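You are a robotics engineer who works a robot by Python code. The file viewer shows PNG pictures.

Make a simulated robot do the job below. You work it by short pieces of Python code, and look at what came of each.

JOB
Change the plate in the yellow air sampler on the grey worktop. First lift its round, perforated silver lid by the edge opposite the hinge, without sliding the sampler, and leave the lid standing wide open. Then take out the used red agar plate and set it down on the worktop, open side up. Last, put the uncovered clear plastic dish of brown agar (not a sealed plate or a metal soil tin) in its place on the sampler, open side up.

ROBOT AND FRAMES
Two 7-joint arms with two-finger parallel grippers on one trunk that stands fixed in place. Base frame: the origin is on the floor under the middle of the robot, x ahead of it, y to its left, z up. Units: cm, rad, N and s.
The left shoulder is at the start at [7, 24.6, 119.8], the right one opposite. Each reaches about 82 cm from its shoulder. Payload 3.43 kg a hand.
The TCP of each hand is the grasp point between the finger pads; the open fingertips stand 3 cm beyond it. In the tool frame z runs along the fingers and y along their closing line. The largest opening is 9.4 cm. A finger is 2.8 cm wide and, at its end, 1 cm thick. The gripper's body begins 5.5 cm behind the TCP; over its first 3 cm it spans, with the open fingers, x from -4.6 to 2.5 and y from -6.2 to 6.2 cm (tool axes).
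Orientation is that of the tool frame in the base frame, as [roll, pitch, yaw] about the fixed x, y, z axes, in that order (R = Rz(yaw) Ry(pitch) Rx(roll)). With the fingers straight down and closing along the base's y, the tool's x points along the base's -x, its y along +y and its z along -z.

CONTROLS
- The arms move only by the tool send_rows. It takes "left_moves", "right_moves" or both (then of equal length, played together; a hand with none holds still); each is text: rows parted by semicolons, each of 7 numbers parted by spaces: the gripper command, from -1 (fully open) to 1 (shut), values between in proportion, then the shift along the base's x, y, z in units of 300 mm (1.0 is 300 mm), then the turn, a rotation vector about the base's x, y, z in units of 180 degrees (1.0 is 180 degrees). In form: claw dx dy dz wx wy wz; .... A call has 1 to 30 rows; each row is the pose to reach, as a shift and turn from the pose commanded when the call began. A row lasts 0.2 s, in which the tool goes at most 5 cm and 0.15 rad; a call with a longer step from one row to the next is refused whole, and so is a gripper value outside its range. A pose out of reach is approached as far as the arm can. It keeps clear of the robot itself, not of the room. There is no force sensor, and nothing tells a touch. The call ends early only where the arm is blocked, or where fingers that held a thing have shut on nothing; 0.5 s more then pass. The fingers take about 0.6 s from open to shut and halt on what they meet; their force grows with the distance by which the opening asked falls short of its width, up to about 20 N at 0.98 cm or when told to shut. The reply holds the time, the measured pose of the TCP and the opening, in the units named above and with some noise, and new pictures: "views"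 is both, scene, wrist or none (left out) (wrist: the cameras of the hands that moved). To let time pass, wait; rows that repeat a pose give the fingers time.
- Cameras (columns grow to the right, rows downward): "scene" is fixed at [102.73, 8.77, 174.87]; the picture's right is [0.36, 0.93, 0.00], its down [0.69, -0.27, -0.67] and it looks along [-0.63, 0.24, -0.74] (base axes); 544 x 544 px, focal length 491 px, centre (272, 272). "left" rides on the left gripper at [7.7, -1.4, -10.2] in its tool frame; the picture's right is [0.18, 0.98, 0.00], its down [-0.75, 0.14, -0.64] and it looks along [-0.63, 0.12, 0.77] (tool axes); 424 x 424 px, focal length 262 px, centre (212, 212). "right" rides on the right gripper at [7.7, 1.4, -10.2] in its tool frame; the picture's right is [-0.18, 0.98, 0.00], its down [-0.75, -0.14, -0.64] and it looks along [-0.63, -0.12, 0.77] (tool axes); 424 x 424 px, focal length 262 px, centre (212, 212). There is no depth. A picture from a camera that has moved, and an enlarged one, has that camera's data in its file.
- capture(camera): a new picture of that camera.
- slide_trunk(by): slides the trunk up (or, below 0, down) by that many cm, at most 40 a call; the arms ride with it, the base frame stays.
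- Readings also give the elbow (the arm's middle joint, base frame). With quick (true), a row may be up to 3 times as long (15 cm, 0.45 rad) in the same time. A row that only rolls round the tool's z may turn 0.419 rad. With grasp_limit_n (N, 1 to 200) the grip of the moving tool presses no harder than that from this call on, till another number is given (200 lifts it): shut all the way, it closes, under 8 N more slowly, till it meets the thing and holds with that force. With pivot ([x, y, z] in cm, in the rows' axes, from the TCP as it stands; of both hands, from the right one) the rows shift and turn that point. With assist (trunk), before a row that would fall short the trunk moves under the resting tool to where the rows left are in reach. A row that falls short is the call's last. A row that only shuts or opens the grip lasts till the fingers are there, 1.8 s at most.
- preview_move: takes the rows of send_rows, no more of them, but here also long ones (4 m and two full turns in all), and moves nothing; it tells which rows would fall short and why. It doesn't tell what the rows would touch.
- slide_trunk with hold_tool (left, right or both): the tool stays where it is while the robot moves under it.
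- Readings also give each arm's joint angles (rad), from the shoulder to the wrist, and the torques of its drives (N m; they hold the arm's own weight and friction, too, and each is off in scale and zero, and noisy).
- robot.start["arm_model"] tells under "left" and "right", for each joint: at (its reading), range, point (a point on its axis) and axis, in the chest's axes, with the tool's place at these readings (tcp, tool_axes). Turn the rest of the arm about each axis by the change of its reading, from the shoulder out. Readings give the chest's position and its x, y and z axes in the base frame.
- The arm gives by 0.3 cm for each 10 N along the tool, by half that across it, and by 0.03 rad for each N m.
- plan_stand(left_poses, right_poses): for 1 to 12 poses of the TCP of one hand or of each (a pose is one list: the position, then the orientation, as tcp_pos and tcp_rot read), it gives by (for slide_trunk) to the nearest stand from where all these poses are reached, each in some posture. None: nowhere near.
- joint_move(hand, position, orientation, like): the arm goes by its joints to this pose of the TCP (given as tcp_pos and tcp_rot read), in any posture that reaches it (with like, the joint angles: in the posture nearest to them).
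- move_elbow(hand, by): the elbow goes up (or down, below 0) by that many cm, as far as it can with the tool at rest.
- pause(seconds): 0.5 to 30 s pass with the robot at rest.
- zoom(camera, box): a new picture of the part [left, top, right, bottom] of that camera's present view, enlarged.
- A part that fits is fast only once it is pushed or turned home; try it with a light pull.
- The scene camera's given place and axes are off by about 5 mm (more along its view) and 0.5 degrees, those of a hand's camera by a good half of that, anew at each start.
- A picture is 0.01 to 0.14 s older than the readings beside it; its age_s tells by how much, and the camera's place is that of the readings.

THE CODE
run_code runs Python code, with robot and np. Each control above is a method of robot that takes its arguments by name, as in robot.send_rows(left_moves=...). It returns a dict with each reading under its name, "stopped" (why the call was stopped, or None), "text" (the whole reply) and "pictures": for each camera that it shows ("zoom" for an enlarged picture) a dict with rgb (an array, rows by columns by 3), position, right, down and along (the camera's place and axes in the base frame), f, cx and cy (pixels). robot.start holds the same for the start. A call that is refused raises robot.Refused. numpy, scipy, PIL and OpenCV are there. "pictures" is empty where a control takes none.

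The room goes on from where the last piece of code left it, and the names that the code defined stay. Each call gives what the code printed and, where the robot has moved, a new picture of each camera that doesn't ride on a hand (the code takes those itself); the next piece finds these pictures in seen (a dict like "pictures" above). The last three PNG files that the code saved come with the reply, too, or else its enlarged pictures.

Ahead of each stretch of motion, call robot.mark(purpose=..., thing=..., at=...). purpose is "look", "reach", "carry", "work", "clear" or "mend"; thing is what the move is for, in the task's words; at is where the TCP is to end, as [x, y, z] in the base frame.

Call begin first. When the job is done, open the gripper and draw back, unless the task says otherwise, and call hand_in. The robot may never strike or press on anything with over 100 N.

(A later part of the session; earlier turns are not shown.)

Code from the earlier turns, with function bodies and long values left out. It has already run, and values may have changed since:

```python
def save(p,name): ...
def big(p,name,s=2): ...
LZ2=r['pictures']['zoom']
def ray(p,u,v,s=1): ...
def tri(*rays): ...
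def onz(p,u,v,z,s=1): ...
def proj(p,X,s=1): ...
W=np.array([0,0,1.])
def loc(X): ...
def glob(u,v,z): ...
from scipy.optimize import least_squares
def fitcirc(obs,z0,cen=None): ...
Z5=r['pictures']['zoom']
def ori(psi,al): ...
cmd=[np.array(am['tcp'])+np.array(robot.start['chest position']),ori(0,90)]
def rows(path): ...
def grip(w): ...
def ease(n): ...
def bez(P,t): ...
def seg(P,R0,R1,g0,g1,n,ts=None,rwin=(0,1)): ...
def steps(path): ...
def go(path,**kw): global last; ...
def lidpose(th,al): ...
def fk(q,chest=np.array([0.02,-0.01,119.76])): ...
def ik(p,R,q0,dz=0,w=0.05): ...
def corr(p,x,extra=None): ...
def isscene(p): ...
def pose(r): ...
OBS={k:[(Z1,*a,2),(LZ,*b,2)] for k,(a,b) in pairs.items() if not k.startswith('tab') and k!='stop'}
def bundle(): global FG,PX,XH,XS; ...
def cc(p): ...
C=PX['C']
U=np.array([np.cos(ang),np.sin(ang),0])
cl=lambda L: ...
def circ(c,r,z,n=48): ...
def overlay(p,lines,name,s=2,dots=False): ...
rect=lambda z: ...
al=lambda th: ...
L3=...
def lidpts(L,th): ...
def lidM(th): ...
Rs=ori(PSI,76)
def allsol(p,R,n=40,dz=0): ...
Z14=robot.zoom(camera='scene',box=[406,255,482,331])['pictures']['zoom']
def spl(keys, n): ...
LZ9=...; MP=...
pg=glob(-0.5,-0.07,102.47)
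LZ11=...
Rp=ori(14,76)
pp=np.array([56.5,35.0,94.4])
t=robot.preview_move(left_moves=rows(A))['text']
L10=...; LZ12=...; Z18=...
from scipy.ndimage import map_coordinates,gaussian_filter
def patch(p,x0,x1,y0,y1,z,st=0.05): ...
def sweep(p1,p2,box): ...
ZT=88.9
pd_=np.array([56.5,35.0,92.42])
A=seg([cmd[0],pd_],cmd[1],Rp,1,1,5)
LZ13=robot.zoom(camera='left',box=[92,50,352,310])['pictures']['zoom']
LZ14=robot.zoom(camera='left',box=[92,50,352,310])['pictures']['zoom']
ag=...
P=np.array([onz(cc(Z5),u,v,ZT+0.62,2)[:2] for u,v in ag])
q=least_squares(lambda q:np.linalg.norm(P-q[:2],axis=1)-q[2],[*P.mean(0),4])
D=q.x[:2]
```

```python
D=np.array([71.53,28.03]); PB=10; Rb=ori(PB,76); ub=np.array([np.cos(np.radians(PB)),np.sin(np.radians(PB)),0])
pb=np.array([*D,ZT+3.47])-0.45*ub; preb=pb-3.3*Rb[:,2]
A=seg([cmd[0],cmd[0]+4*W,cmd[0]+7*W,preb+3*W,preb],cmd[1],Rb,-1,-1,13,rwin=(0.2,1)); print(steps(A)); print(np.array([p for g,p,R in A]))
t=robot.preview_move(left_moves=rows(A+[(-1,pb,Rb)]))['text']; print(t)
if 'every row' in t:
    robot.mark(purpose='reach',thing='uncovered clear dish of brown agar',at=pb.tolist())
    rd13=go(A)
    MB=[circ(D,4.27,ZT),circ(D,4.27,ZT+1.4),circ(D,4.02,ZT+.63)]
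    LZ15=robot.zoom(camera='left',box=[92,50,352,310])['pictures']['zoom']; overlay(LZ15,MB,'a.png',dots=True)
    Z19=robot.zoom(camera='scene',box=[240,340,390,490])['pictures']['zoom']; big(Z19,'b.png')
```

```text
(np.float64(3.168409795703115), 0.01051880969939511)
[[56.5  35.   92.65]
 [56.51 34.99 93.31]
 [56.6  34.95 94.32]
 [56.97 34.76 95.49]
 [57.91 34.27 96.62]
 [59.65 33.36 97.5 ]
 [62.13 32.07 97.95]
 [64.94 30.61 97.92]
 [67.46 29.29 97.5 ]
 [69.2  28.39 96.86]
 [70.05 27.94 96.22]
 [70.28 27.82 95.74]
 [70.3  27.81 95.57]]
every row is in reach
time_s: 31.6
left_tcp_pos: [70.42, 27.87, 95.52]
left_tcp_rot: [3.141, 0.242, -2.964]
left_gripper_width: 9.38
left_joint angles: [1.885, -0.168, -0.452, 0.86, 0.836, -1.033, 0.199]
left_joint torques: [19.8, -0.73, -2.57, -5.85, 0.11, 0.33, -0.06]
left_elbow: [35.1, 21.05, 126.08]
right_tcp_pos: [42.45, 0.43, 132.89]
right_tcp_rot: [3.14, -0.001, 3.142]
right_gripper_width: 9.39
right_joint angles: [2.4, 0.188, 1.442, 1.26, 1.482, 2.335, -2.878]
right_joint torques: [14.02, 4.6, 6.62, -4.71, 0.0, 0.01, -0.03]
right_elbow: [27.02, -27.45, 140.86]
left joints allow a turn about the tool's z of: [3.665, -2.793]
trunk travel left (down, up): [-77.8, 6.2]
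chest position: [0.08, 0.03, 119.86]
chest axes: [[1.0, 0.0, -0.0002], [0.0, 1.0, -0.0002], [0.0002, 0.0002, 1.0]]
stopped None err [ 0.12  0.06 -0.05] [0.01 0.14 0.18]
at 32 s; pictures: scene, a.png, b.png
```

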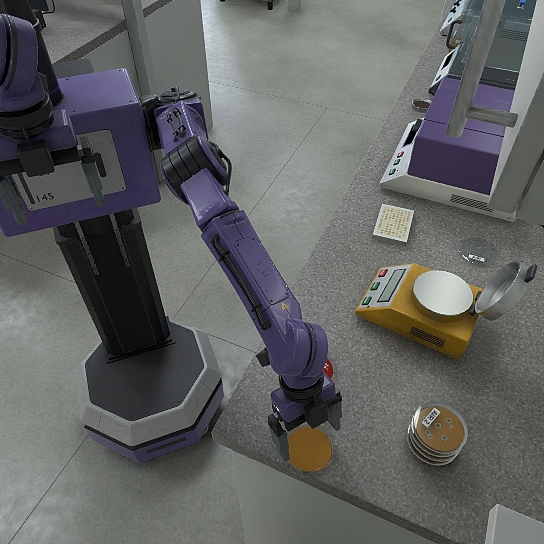

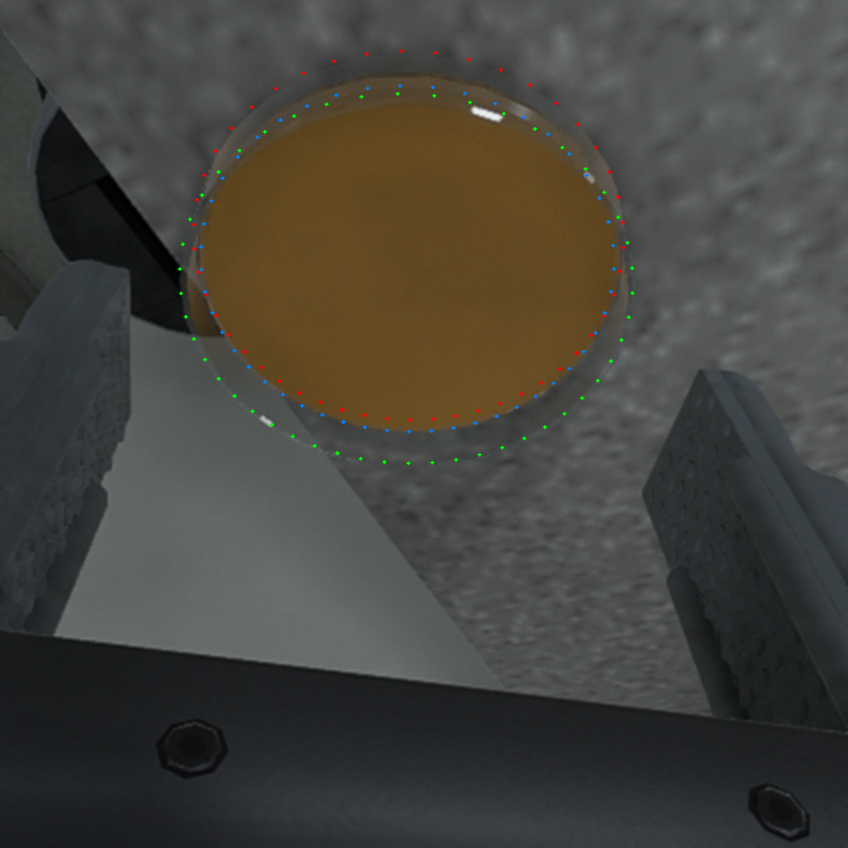

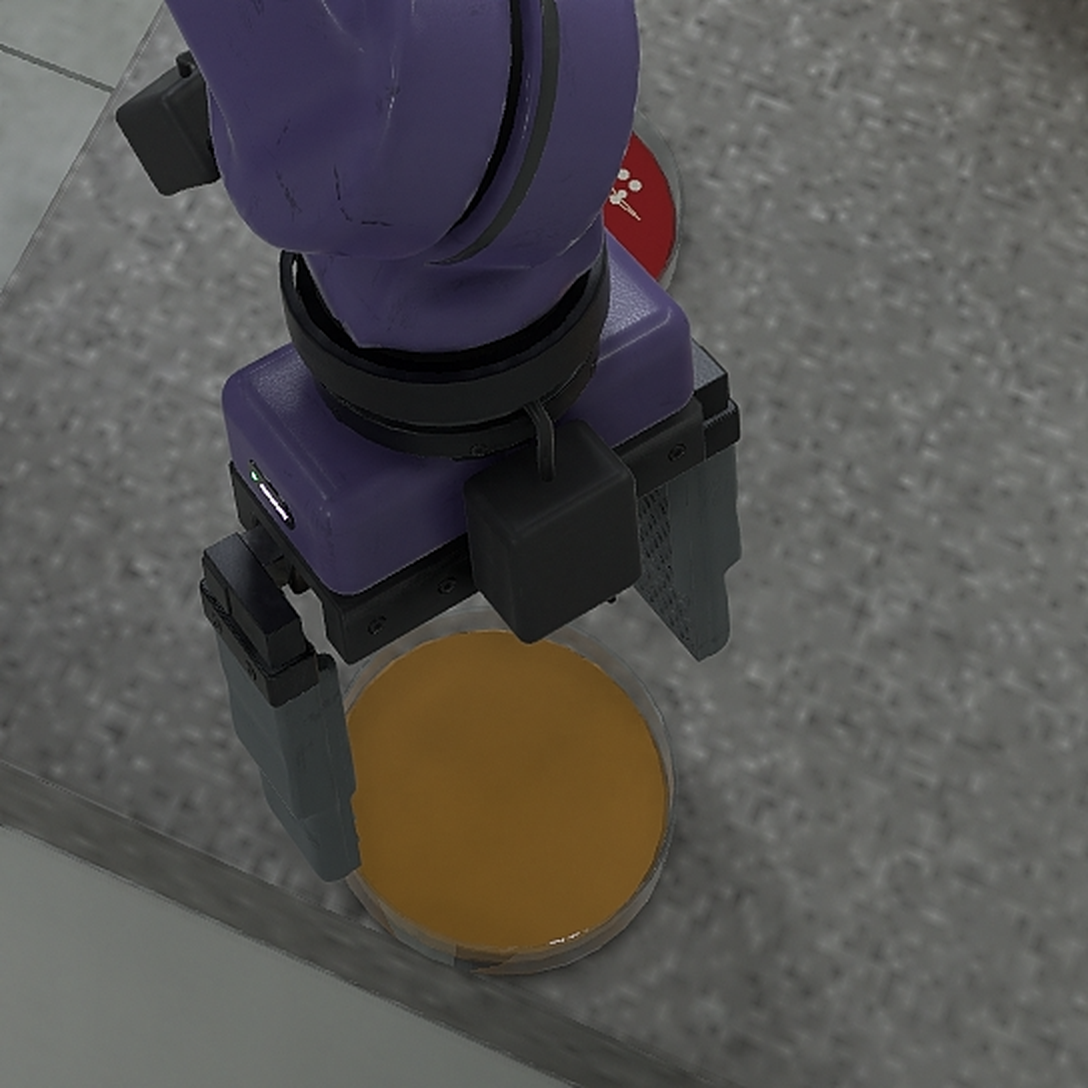

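```python
pb2=pb+np.array([-0.05,-0.03,0.02])
A=seg([cmd[0],pb2],cmd[1],Rb,-1,-1,6)
robot.mark(purpose='reach',thing='uncovered clear dish of brown agar',at=pb2.tolist())
rd14=go(A)
LZ16=robot.zoom(camera='left',box=[92,50,352,310])['pictures']['zoom']; overlay(LZ16,MB,'a.png',dots=True)
if rd14['stopped'] is None and abs(rd14['left_tcp_pos'][2]-pb2[2])<0.3:
    rd15=go([(1,cmd[0],cmd[1])],grasp_limit_n=7)
    LZ17=robot.zoom(camera='left',box=[92,50,352,310])['pictures']['zoom']; overlay(LZ17,MB,'b.png',dots=True)
```

```text
time_s: 33.2
left_tcp_pos: [71.01, 27.98, 92.33]
left_tcp_rot: [3.141, 0.242, -2.964]
left_gripper_width: 9.38
left_joint angles: [1.78, -0.138, -0.454, 0.749, 0.82, -1.025, 0.225]
left_joint torques: [19.99, -0.72, -2.24, -5.87, 0.14, 0.32, -0.04]
left_elbow: [36.03, 21.96, 122.99]
right_tcp_pos: [42.44, 0.42, 132.89]
right_tcp_rot: [3.14, -0.001, 3.142]
right_gripper_width: 9.39
right_joint angles: [2.4, 0.188, 1.442, 1.26, 1.482, 2.335, -2.878]
right_joint torques: [14.15, 4.77, 6.42, -4.67, 0.0, 0.02, -0.01]
right_elbow: [27.02, -27.45, 140.86]
left joints allow a turn about the tool's z of: [3.491, -2.793]
trunk travel left (down, up): [-77.8, 6.2]
chest position: [0.08, 0.02, 119.86]
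chest axes: [[1.0, 0.0, -0.0002], [0.0, 1.0, -0.0001], [0.0002, 0.0001, 1.0]]
stopped None err [-0.03  0.06 -0.06] [0.01 0.14 0.18]
time_s: 34.2
left_tcp_pos: [71.05, 27.96, 92.32]
left_tcp_rot: [3.141, 0.242, -2.964]
left_gripper_width: 8.51
left_joint angles: [1.777, -0.138, -0.454, 0.744, 0.82, -1.026, 0.227]
left_joint torques: [19.0, 0.35, -2.62, -6.23, 0.02, 0.21, 0.1]
left_elbow: [35.67, 22.19, 123.36]
right_tcp_pos: [42.43, 0.42, 132.89]
right_tcp_rot: [3.14, -0.001, 3.142]
right_gripper_width: 9.39
right_joint angles: [2.4, 0.188, 1.442, 1.26, 1.482, 2.335, -2.878]
right_joint torques: [14.03, 5.04, 6.52, -4.39, -0.01, 0.05, -0.03]
right_elbow: [27.02, -27.45, 140.86]
left joints allow a turn about the tool's z of: [3.491, -2.793]
trunk travel left (down, up): [-77.8, 6.2]
chest position: [0.07, 0.02, 119.86]
chest axes: [[1.0, 0.0, -0.0001], [0.0, 1.0, 0.0], [0.0001, 0.0, 1.0]]
stopped None err [ 0.01  0.04 -0.07] [0.01 0.14 0.18]
at 34 s; pictures: scene, a.png, b.png
```

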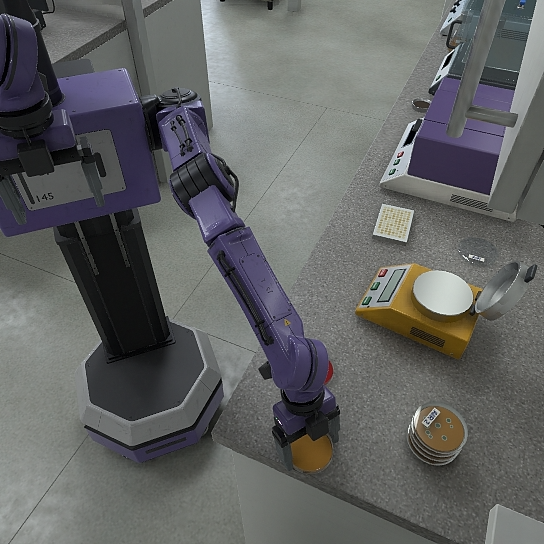

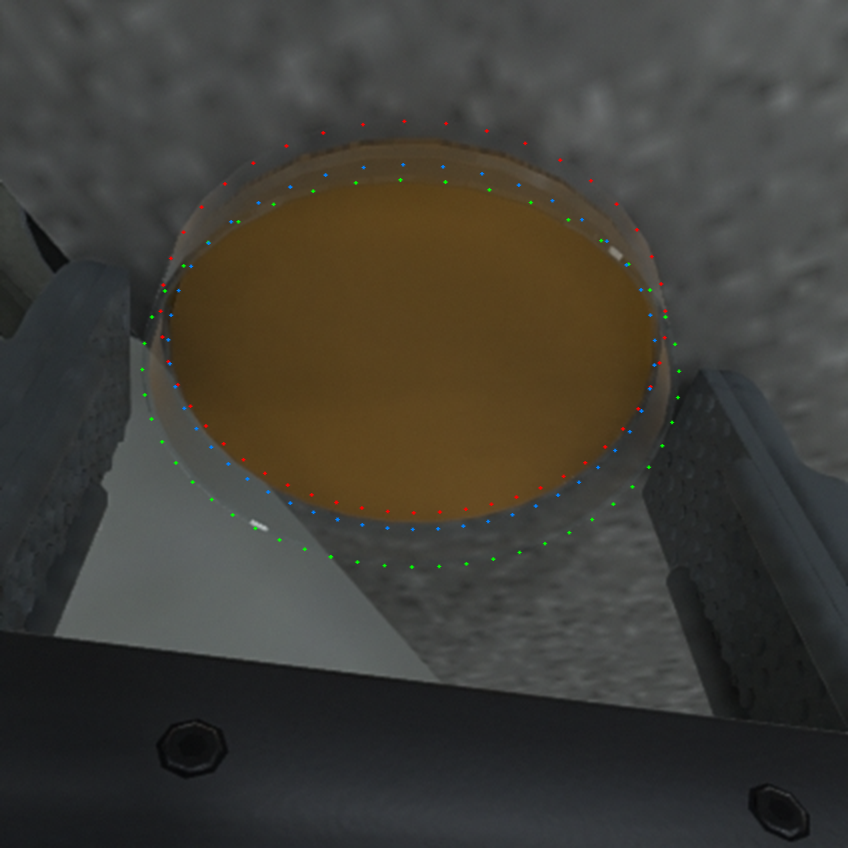

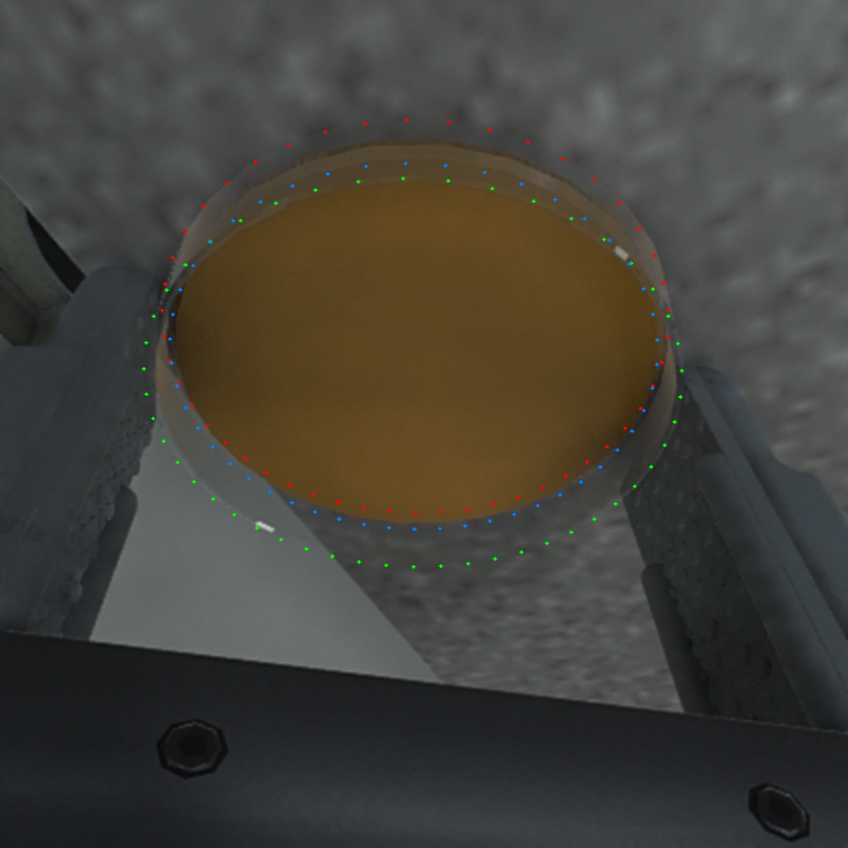

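```python
pa=glob(-0.55,-0.05,104.2)
A=seg([cmd[0],cmd[0]+np.array([-1,0,10.]),np.array([64,36,109.]),pa+5*W-1*U,pa],cmd[1],Rs,1,1,20); print(steps(A))
print(np.array([np.r_[p,loc(p)] for g,p,R in A]))
t=robot.preview_move(left_moves=rows(A+[(1,pg,Rs)]))['text']; print(t)
if 'every row' in t and steps(A)[0]<5:
    robot.mark(purpose='carry',thing='uncovered clear dish of brown agar',at=pg.tolist())
    rd16=go(A)
    LZ18=robot.zoom(camera='left',box=[92,50,352,310])['pictures']['zoom']; overlay(LZ18,[circ(C,5.95,98.96)],'a.png',dots=True)
    Z20=robot.zoom(camera='scene',box=[390,220,500,330])['pictures']['zoom']; big(Z20,'b.png')
```

```text
(np.float64(4.795053868366191), 0.03958929893894591)
[[ 71.01  27.92  92.64 -10.33 -38.39  92.64]
 [ 70.92  27.95  93.36 -10.39 -38.32  93.36]
 [ 70.73  28.07  94.51 -10.46 -38.1   94.51]
 [ 70.38  28.4   96.01 -10.52 -37.63  96.01]
 [ 69.82  29.07  97.78 -10.54 -36.75  97.78]
 [ 68.98  30.27  99.67 -10.44 -35.3   99.67]
 [ 67.84  32.12 101.57 -10.16 -33.13 101.57]
 [ 66.38  34.73 103.34  -9.65 -30.19 103.34]
 [ 64.67  38.07 104.87  -8.88 -26.51 104.87]
 [ 62.78  42.03 106.06  -7.85 -22.25 106.06]
 [ 60.85  46.35 106.86  -6.64 -17.68 106.86]
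 [ 59.02  50.69 107.25  -5.33 -13.16 107.25]
 [ 57.42  54.7  107.26  -4.05  -9.03 107.26]
 [ 56.15  58.08 106.96  -2.9   -5.61 106.96]
 [ 55.27  60.63 106.45  -1.98  -3.06 106.45]
 [ 54.74  62.34 105.82  -1.32  -1.41 105.82]
 [ 54.5   63.3  105.2   -0.9   -0.51 105.2 ]
 [ 54.45  63.73 104.67  -0.68  -0.15 104.67]
 [ 54.47  63.86 104.32  -0.58  -0.06 104.32]
 [ 54.48  63.88 104.2   -0.55  -0.05 104.2 ]]
every row is in reach
time_s: 38.5
left_tcp_pos: [54.42, 63.95, 104.21]
left_tcp_rot: [3.14, 0.249, -2.463]
left_gripper_width: 8.51
left_joint angles: [2.173, 0.358, -0.747, 1.052, 0.826, -1.098, 0.04]
left_joint torques: [14.53, -6.99, -2.76, -6.63, 0.1, 0.36, 0.02]
left_elbow: [30.02, 37.02, 133.21]
right_tcp_pos: [42.44, 0.43, 132.89]
right_tcp_rot: [3.14, -0.001, 3.142]
right_gripper_width: 9.39
right_joint angles: [2.402, 0.187, 1.44, 1.257, 1.482, 2.337, -2.882]
right_joint torques: [14.09, 4.78, 6.41, -4.47, -0.01, 0.01, -0.02]
right_elbow: [26.94, -27.2, 140.95]
left joints allow a turn about the tool's z of: [3.665, -2.967]
trunk travel left (down, up): [-77.8, 6.2]
chest position: [0.06, 0.02, 119.72]
chest axes: [[1.0, 0.0, -0.0002], [0.0, 1.0, -0.0001], [0.0002, 0.0001, 1.0]]
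stopped None err [-0.06  0.07  0.01] [ 0.24 -0.15 -0.1 ]
at 39 s; pictures: scene, a.png, b.png
```

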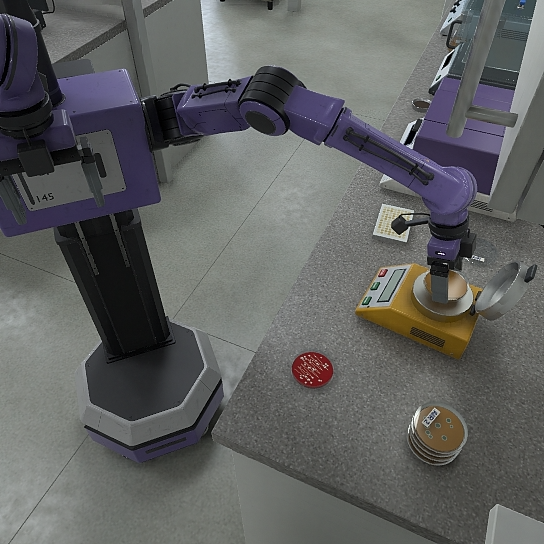

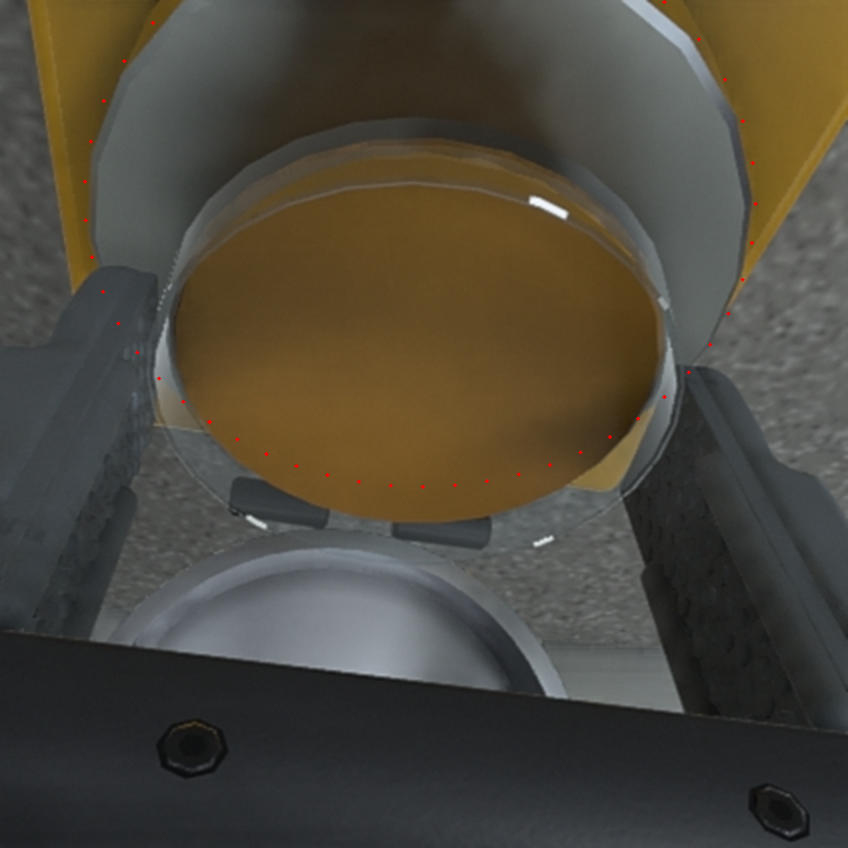

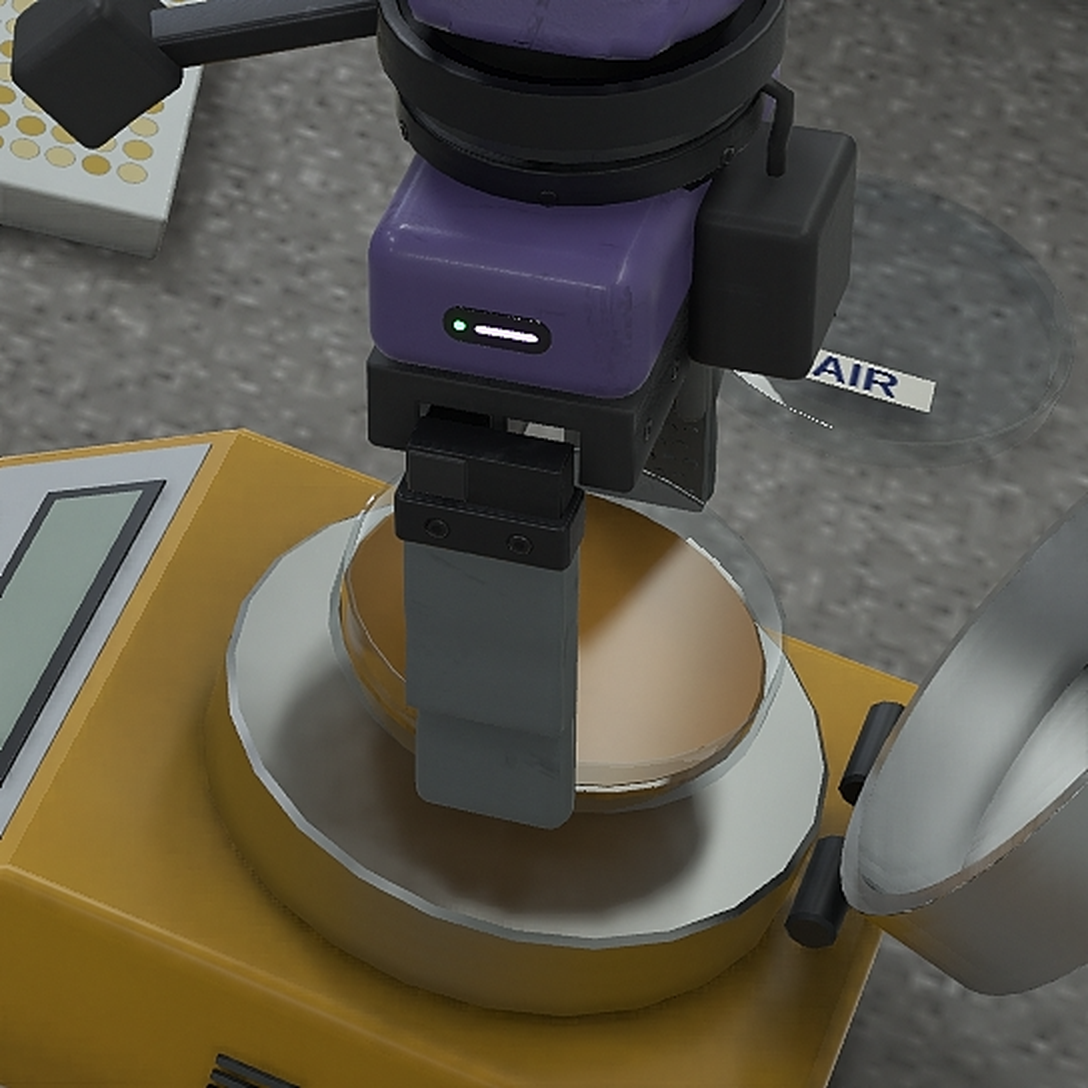

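```python
pf=glob(-0.52,-0.08,102.42)
A=seg([cmd[0],pf],cmd[1],Rs,1,1,5)
robot.mark(purpose='carry',thing='uncovered clear dish of brown agar',at=pf.tolist())
rd17=go(A)
LZ19=robot.zoom(camera='left',box=[92,50,352,310])['pictures']['zoom']; overlay(LZ19,MP,'a.png',dots=True)
pend=glob(-16,0,118)
robot.mark(purpose='clear',thing='uncovered clear dish of brown agar',at=pend.tolist())
rd18=go([(-1,cmd[0],cmd[1])])
LZ20=robot.zoom(camera='left',box=[92,50,352,310])['pictures']['zoom']; overlay(LZ20,MP,'b.png',dots=True)
Z21=robot.zoom(camera='scene',box=[406,255,482,331])['pictures']['zoom']; overlay(Z21,MP,'c.png',dots=True)
```

```text
time_s: 39.8
left_tcp_pos: [54.56, 63.87, 102.46]
left_tcp_rot: [3.14, 0.25, -2.464]
left_gripper_width: 8.51
left_joint angles: [2.145, 0.367, -0.728, 1.056, 0.824, -1.059, 0.023]
left_joint torques: [14.71, -6.32, -2.92, -6.51, 0.13, 0.4, 0.02]
left_elbow: [30.57, 36.79, 132.07]
right_tcp_pos: [42.45, 0.45, 132.88]
right_tcp_rot: [3.14, -0.001, 3.142]
right_gripper_width: 9.39
right_joint angles: [2.402, 0.187, 1.44, 1.257, 1.482, 2.337, -2.882]
right_joint torques: [14.18, 5.03, 6.44, -4.67, -0.03, 0.03, -0.01]
right_elbow: [26.94, -27.2, 140.95]
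left joints allow a turn about the tool's z of: [3.665, -2.967]
trunk travel left (down, up): [-77.8, 6.2]
chest position: [0.07, 0.04, 119.72]
chest axes: [[1.0, 0.0, -0.0002], [0.0, 1.0, -0.0003], [0.0002, 0.0003, 1.0]]
stopped None err [ 0.03 -0.01  0.04] [ 0.27 -0.2  -0.15]
time_s: 40.3
left_tcp_pos: [54.55, 64.0, 102.42]
left_tcp_rot: [-3.139, 0.239, -2.461]
left_gripper_width: 9.41
left_joint angles: [2.138, 0.375, -0.724, 1.04, 0.826, -1.077, 0.033]
left_joint torques: [14.82, -6.3, -2.95, -6.45, 0.14, 0.28, 0.04]
left_elbow: [30.31, 37.08, 131.76]
right_tcp_pos: [42.44, 0.46, 132.88]
right_tcp_rot: [3.14, -0.001, 3.142]
right_gripper_width: 9.39
right_joint angles: [2.402, 0.187, 1.44, 1.257, 1.482, 2.337, -2.882]
right_joint torques: [14.0, 4.9, 6.54, -4.73, 0.0, 0.01, -0.02]
right_elbow: [26.94, -27.2, 140.95]
left joints allow a turn about the tool's z of: [3.665, -2.967]
trunk travel left (down, up): [-77.8, 6.2]
chest position: [0.06, 0.05, 119.72]
chest axes: [[1.0, 0.0, -0.0002], [0.0, 1.0, -0.0004], [0.0002, 0.0004, 1.0]]
stopped None err [0.02 0.12 0.  ] [-0.3   0.15 -0.04]
at 40 s; pictures: scene, a.png, b.png, c.png
```

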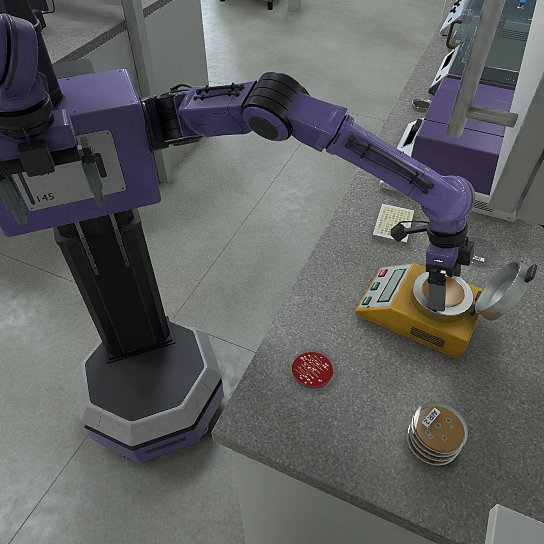

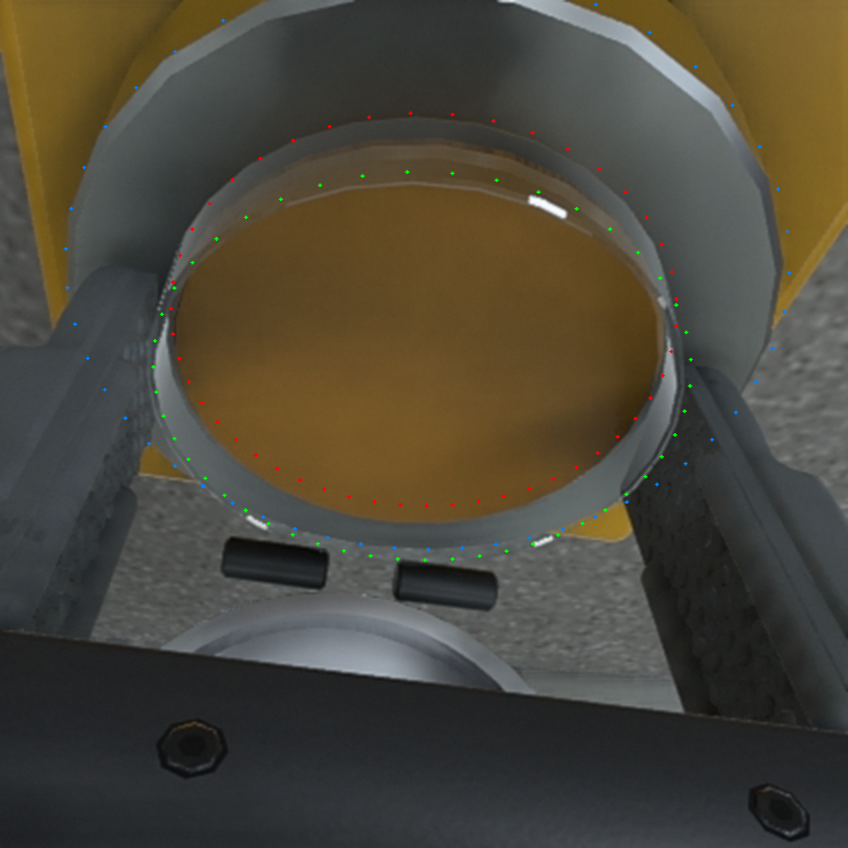

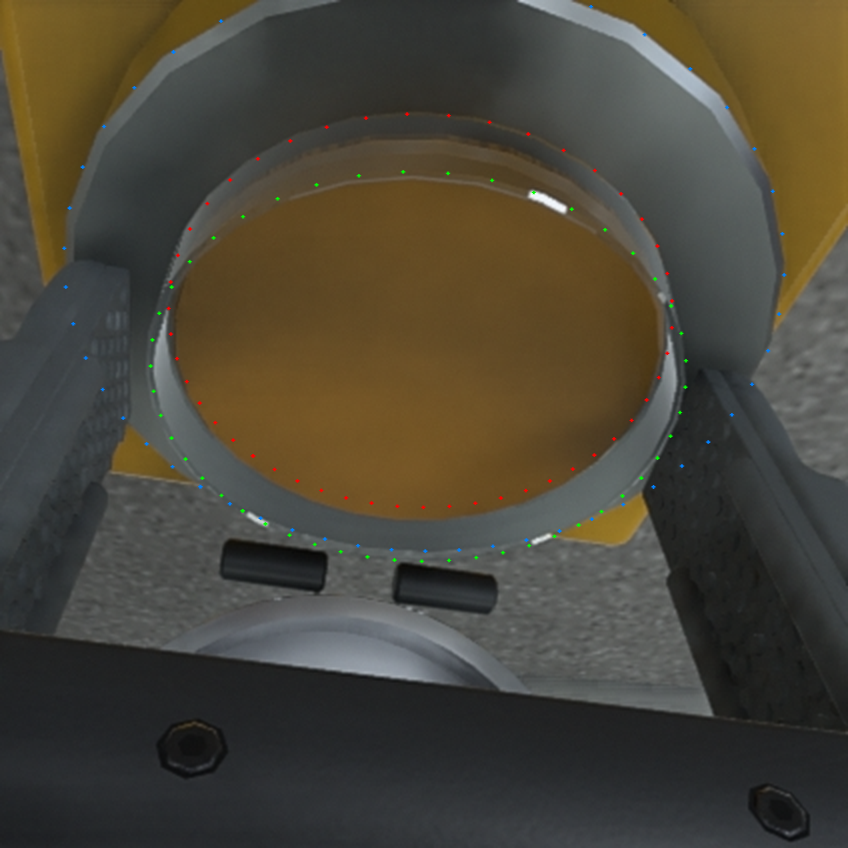

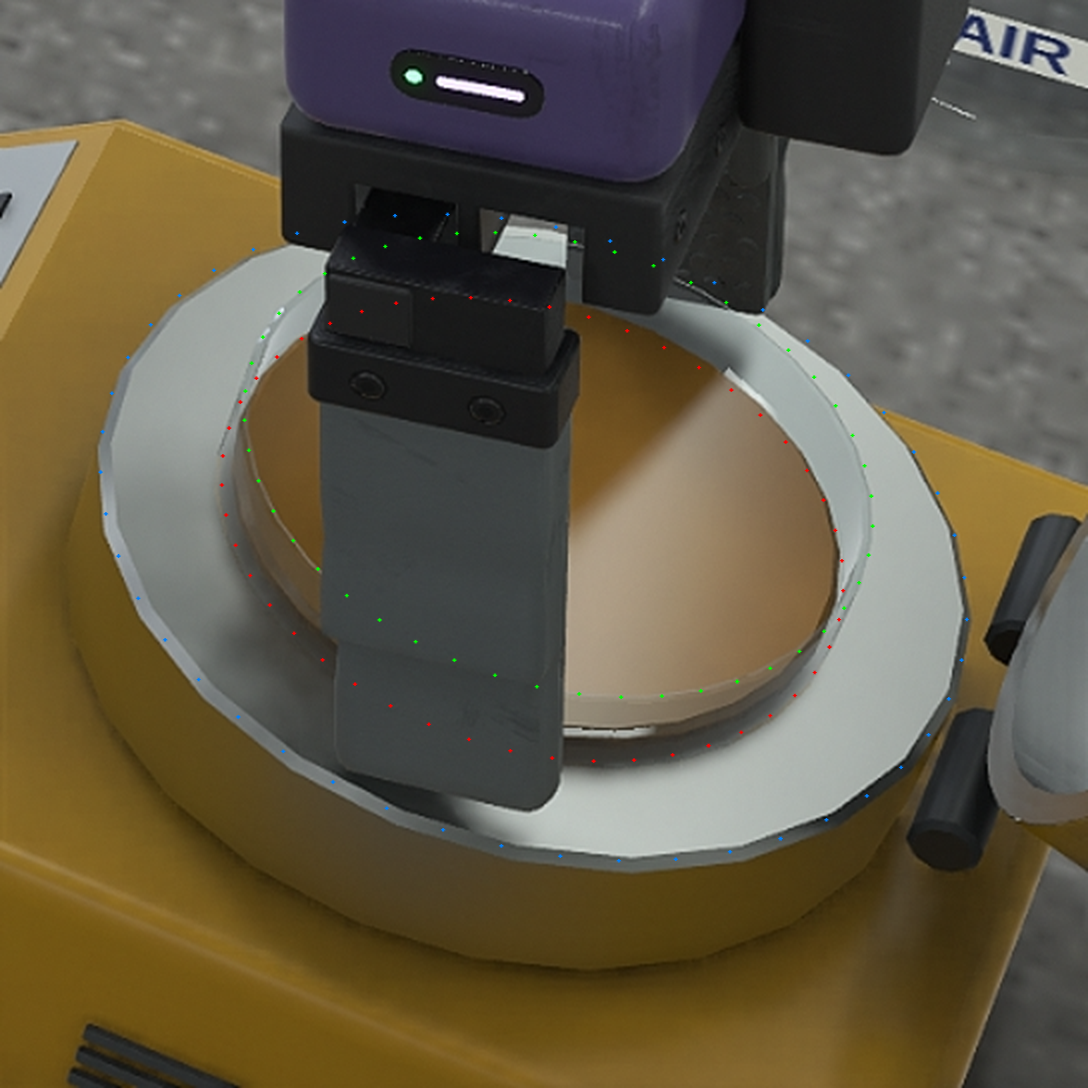

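```python
pend=glob(-16,0,115)
A=seg([cmd[0],cmd[0]-10*Rs[:,2],pend],cmd[1],Rs,-1,-1,11); print(steps(A))
t=robot.preview_move(left_moves=rows(A))['text']; print(t)
if 'every row' in t:
    robot.mark(purpose='clear',thing='uncovered clear dish of brown agar',at=pend.tolist())
    rd19=go(A,views='wrist'); big(rd19['pictures']['left'],'a.png')
    Z22=robot.zoom(camera='scene',box=[406,255,482,331])['pictures']['zoom']; overlay(Z22,MP,'b.png',dots=True)
    Z23=robot.zoom(camera='scene',box=[264,195,544,475])['pictures']['zoom']; overlay(Z23,[[PX[k] for k in ['pan1','pan2','pan3','pan4','pan1']]]+lidM(110)[2:],'c.png')
```

```text
(np.float64(2.9105046750422967), 1.962615573354719e-17)
every row is in reach
time_s: 42.9
left_tcp_pos: [42.44, 54.32, 114.84]
left_tcp_rot: [-3.138, 0.245, -2.462]
left_gripper_width: 9.41
left_joint angles: [2.709, -0.042, -0.876, 1.789, 0.777, -1.049, -0.091]
left_joint torques: [9.64, -6.53, -2.94, -6.7, 0.05, 0.19, 0.07]
left_elbow: [20.77, 25.79, 145.31]
right_tcp_pos: [42.41, 0.41, 132.89]
right_tcp_rot: [3.14, -0.001, 3.142]
right_gripper_width: 9.39
right_joint angles: [2.402, 0.188, 1.44, 1.257, 1.482, 2.337, -2.882]
right_joint torques: [13.72, 5.5, 6.52, -4.18, -0.02, -0.1, 0.03]
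right_elbow: [27.11, -27.31, 141.04]
left joints allow a turn about the tool's z of: [3.316, -3.316]
trunk travel left (down, up): [-77.8, 6.2]
chest position: [0.04, 0.0, 119.76]
chest axes: [[1.0, 0.0, 0.0], [0.0, 1.0, 0.0], [0.0, 0.0, 1.0]]
stopped None err [-0.01  0.12 -0.16] [-0.13 -0.15 -0.11]
at 43 s; pictures: scene, a.png, b.png, c.png
```

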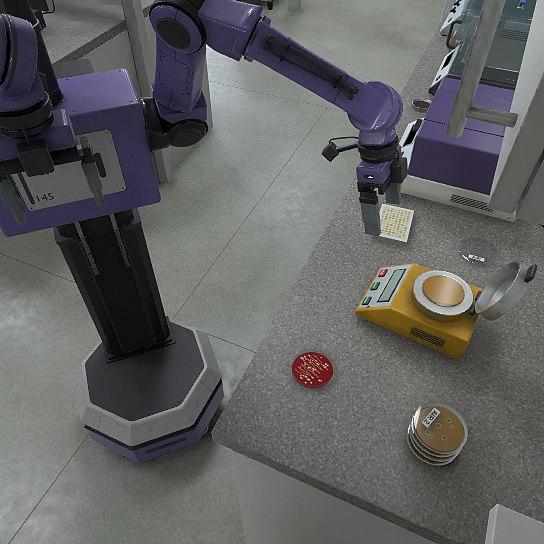

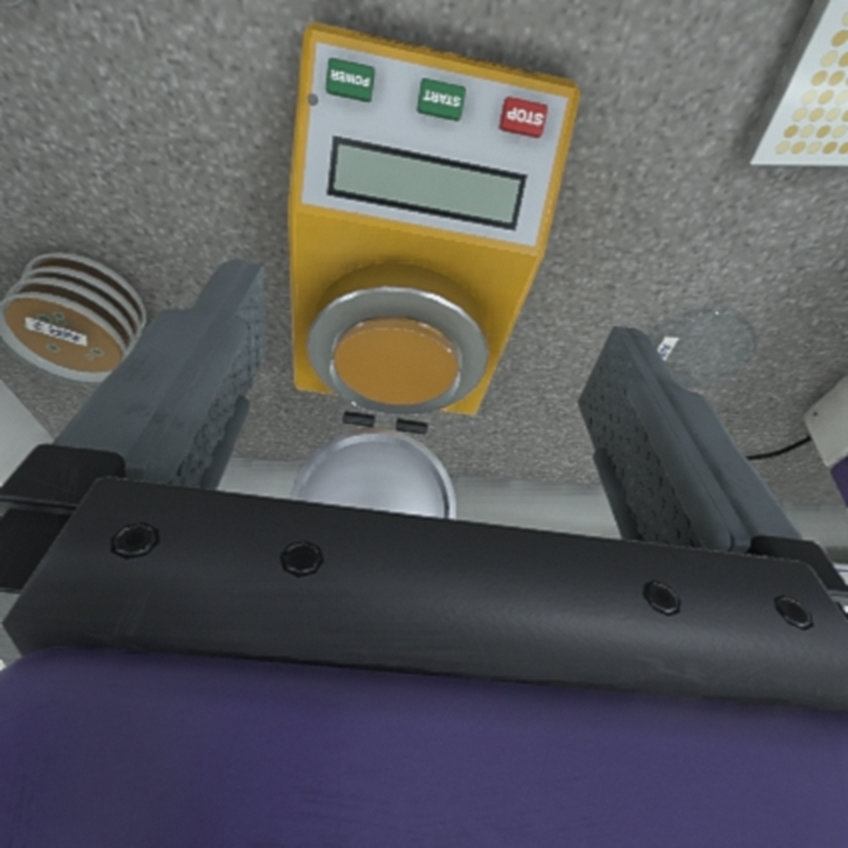

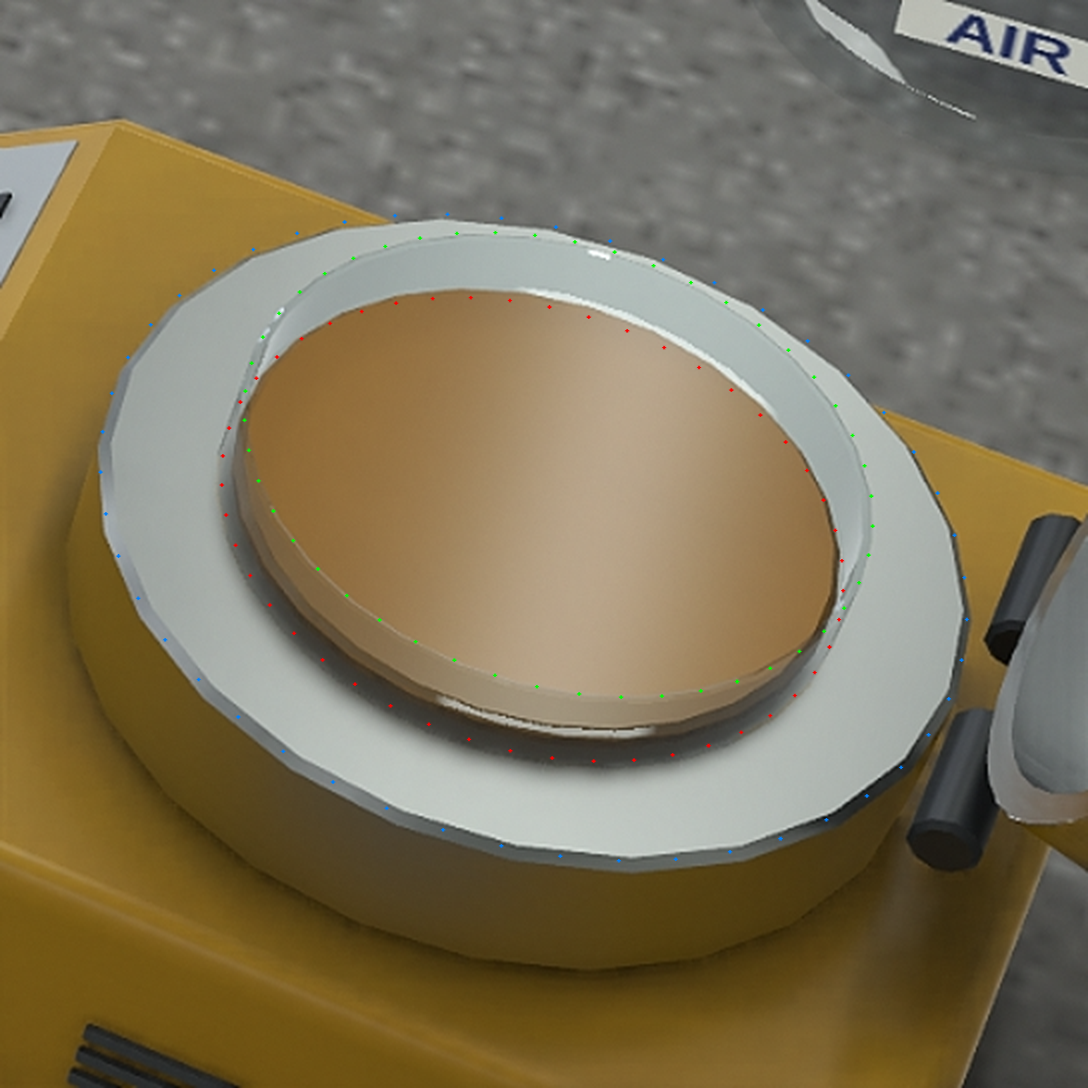

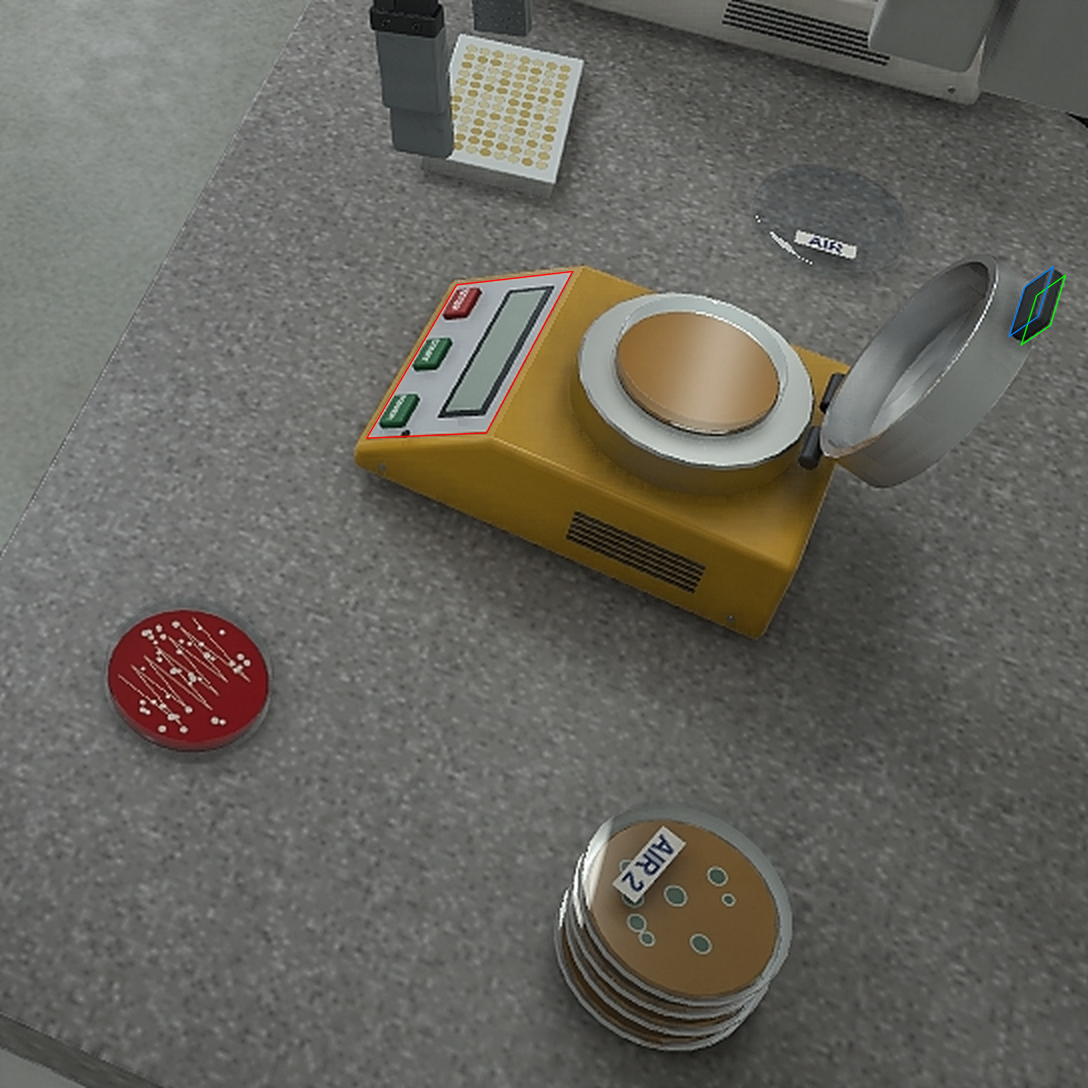

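Request:
hand_in()

```text
Handed in.
```

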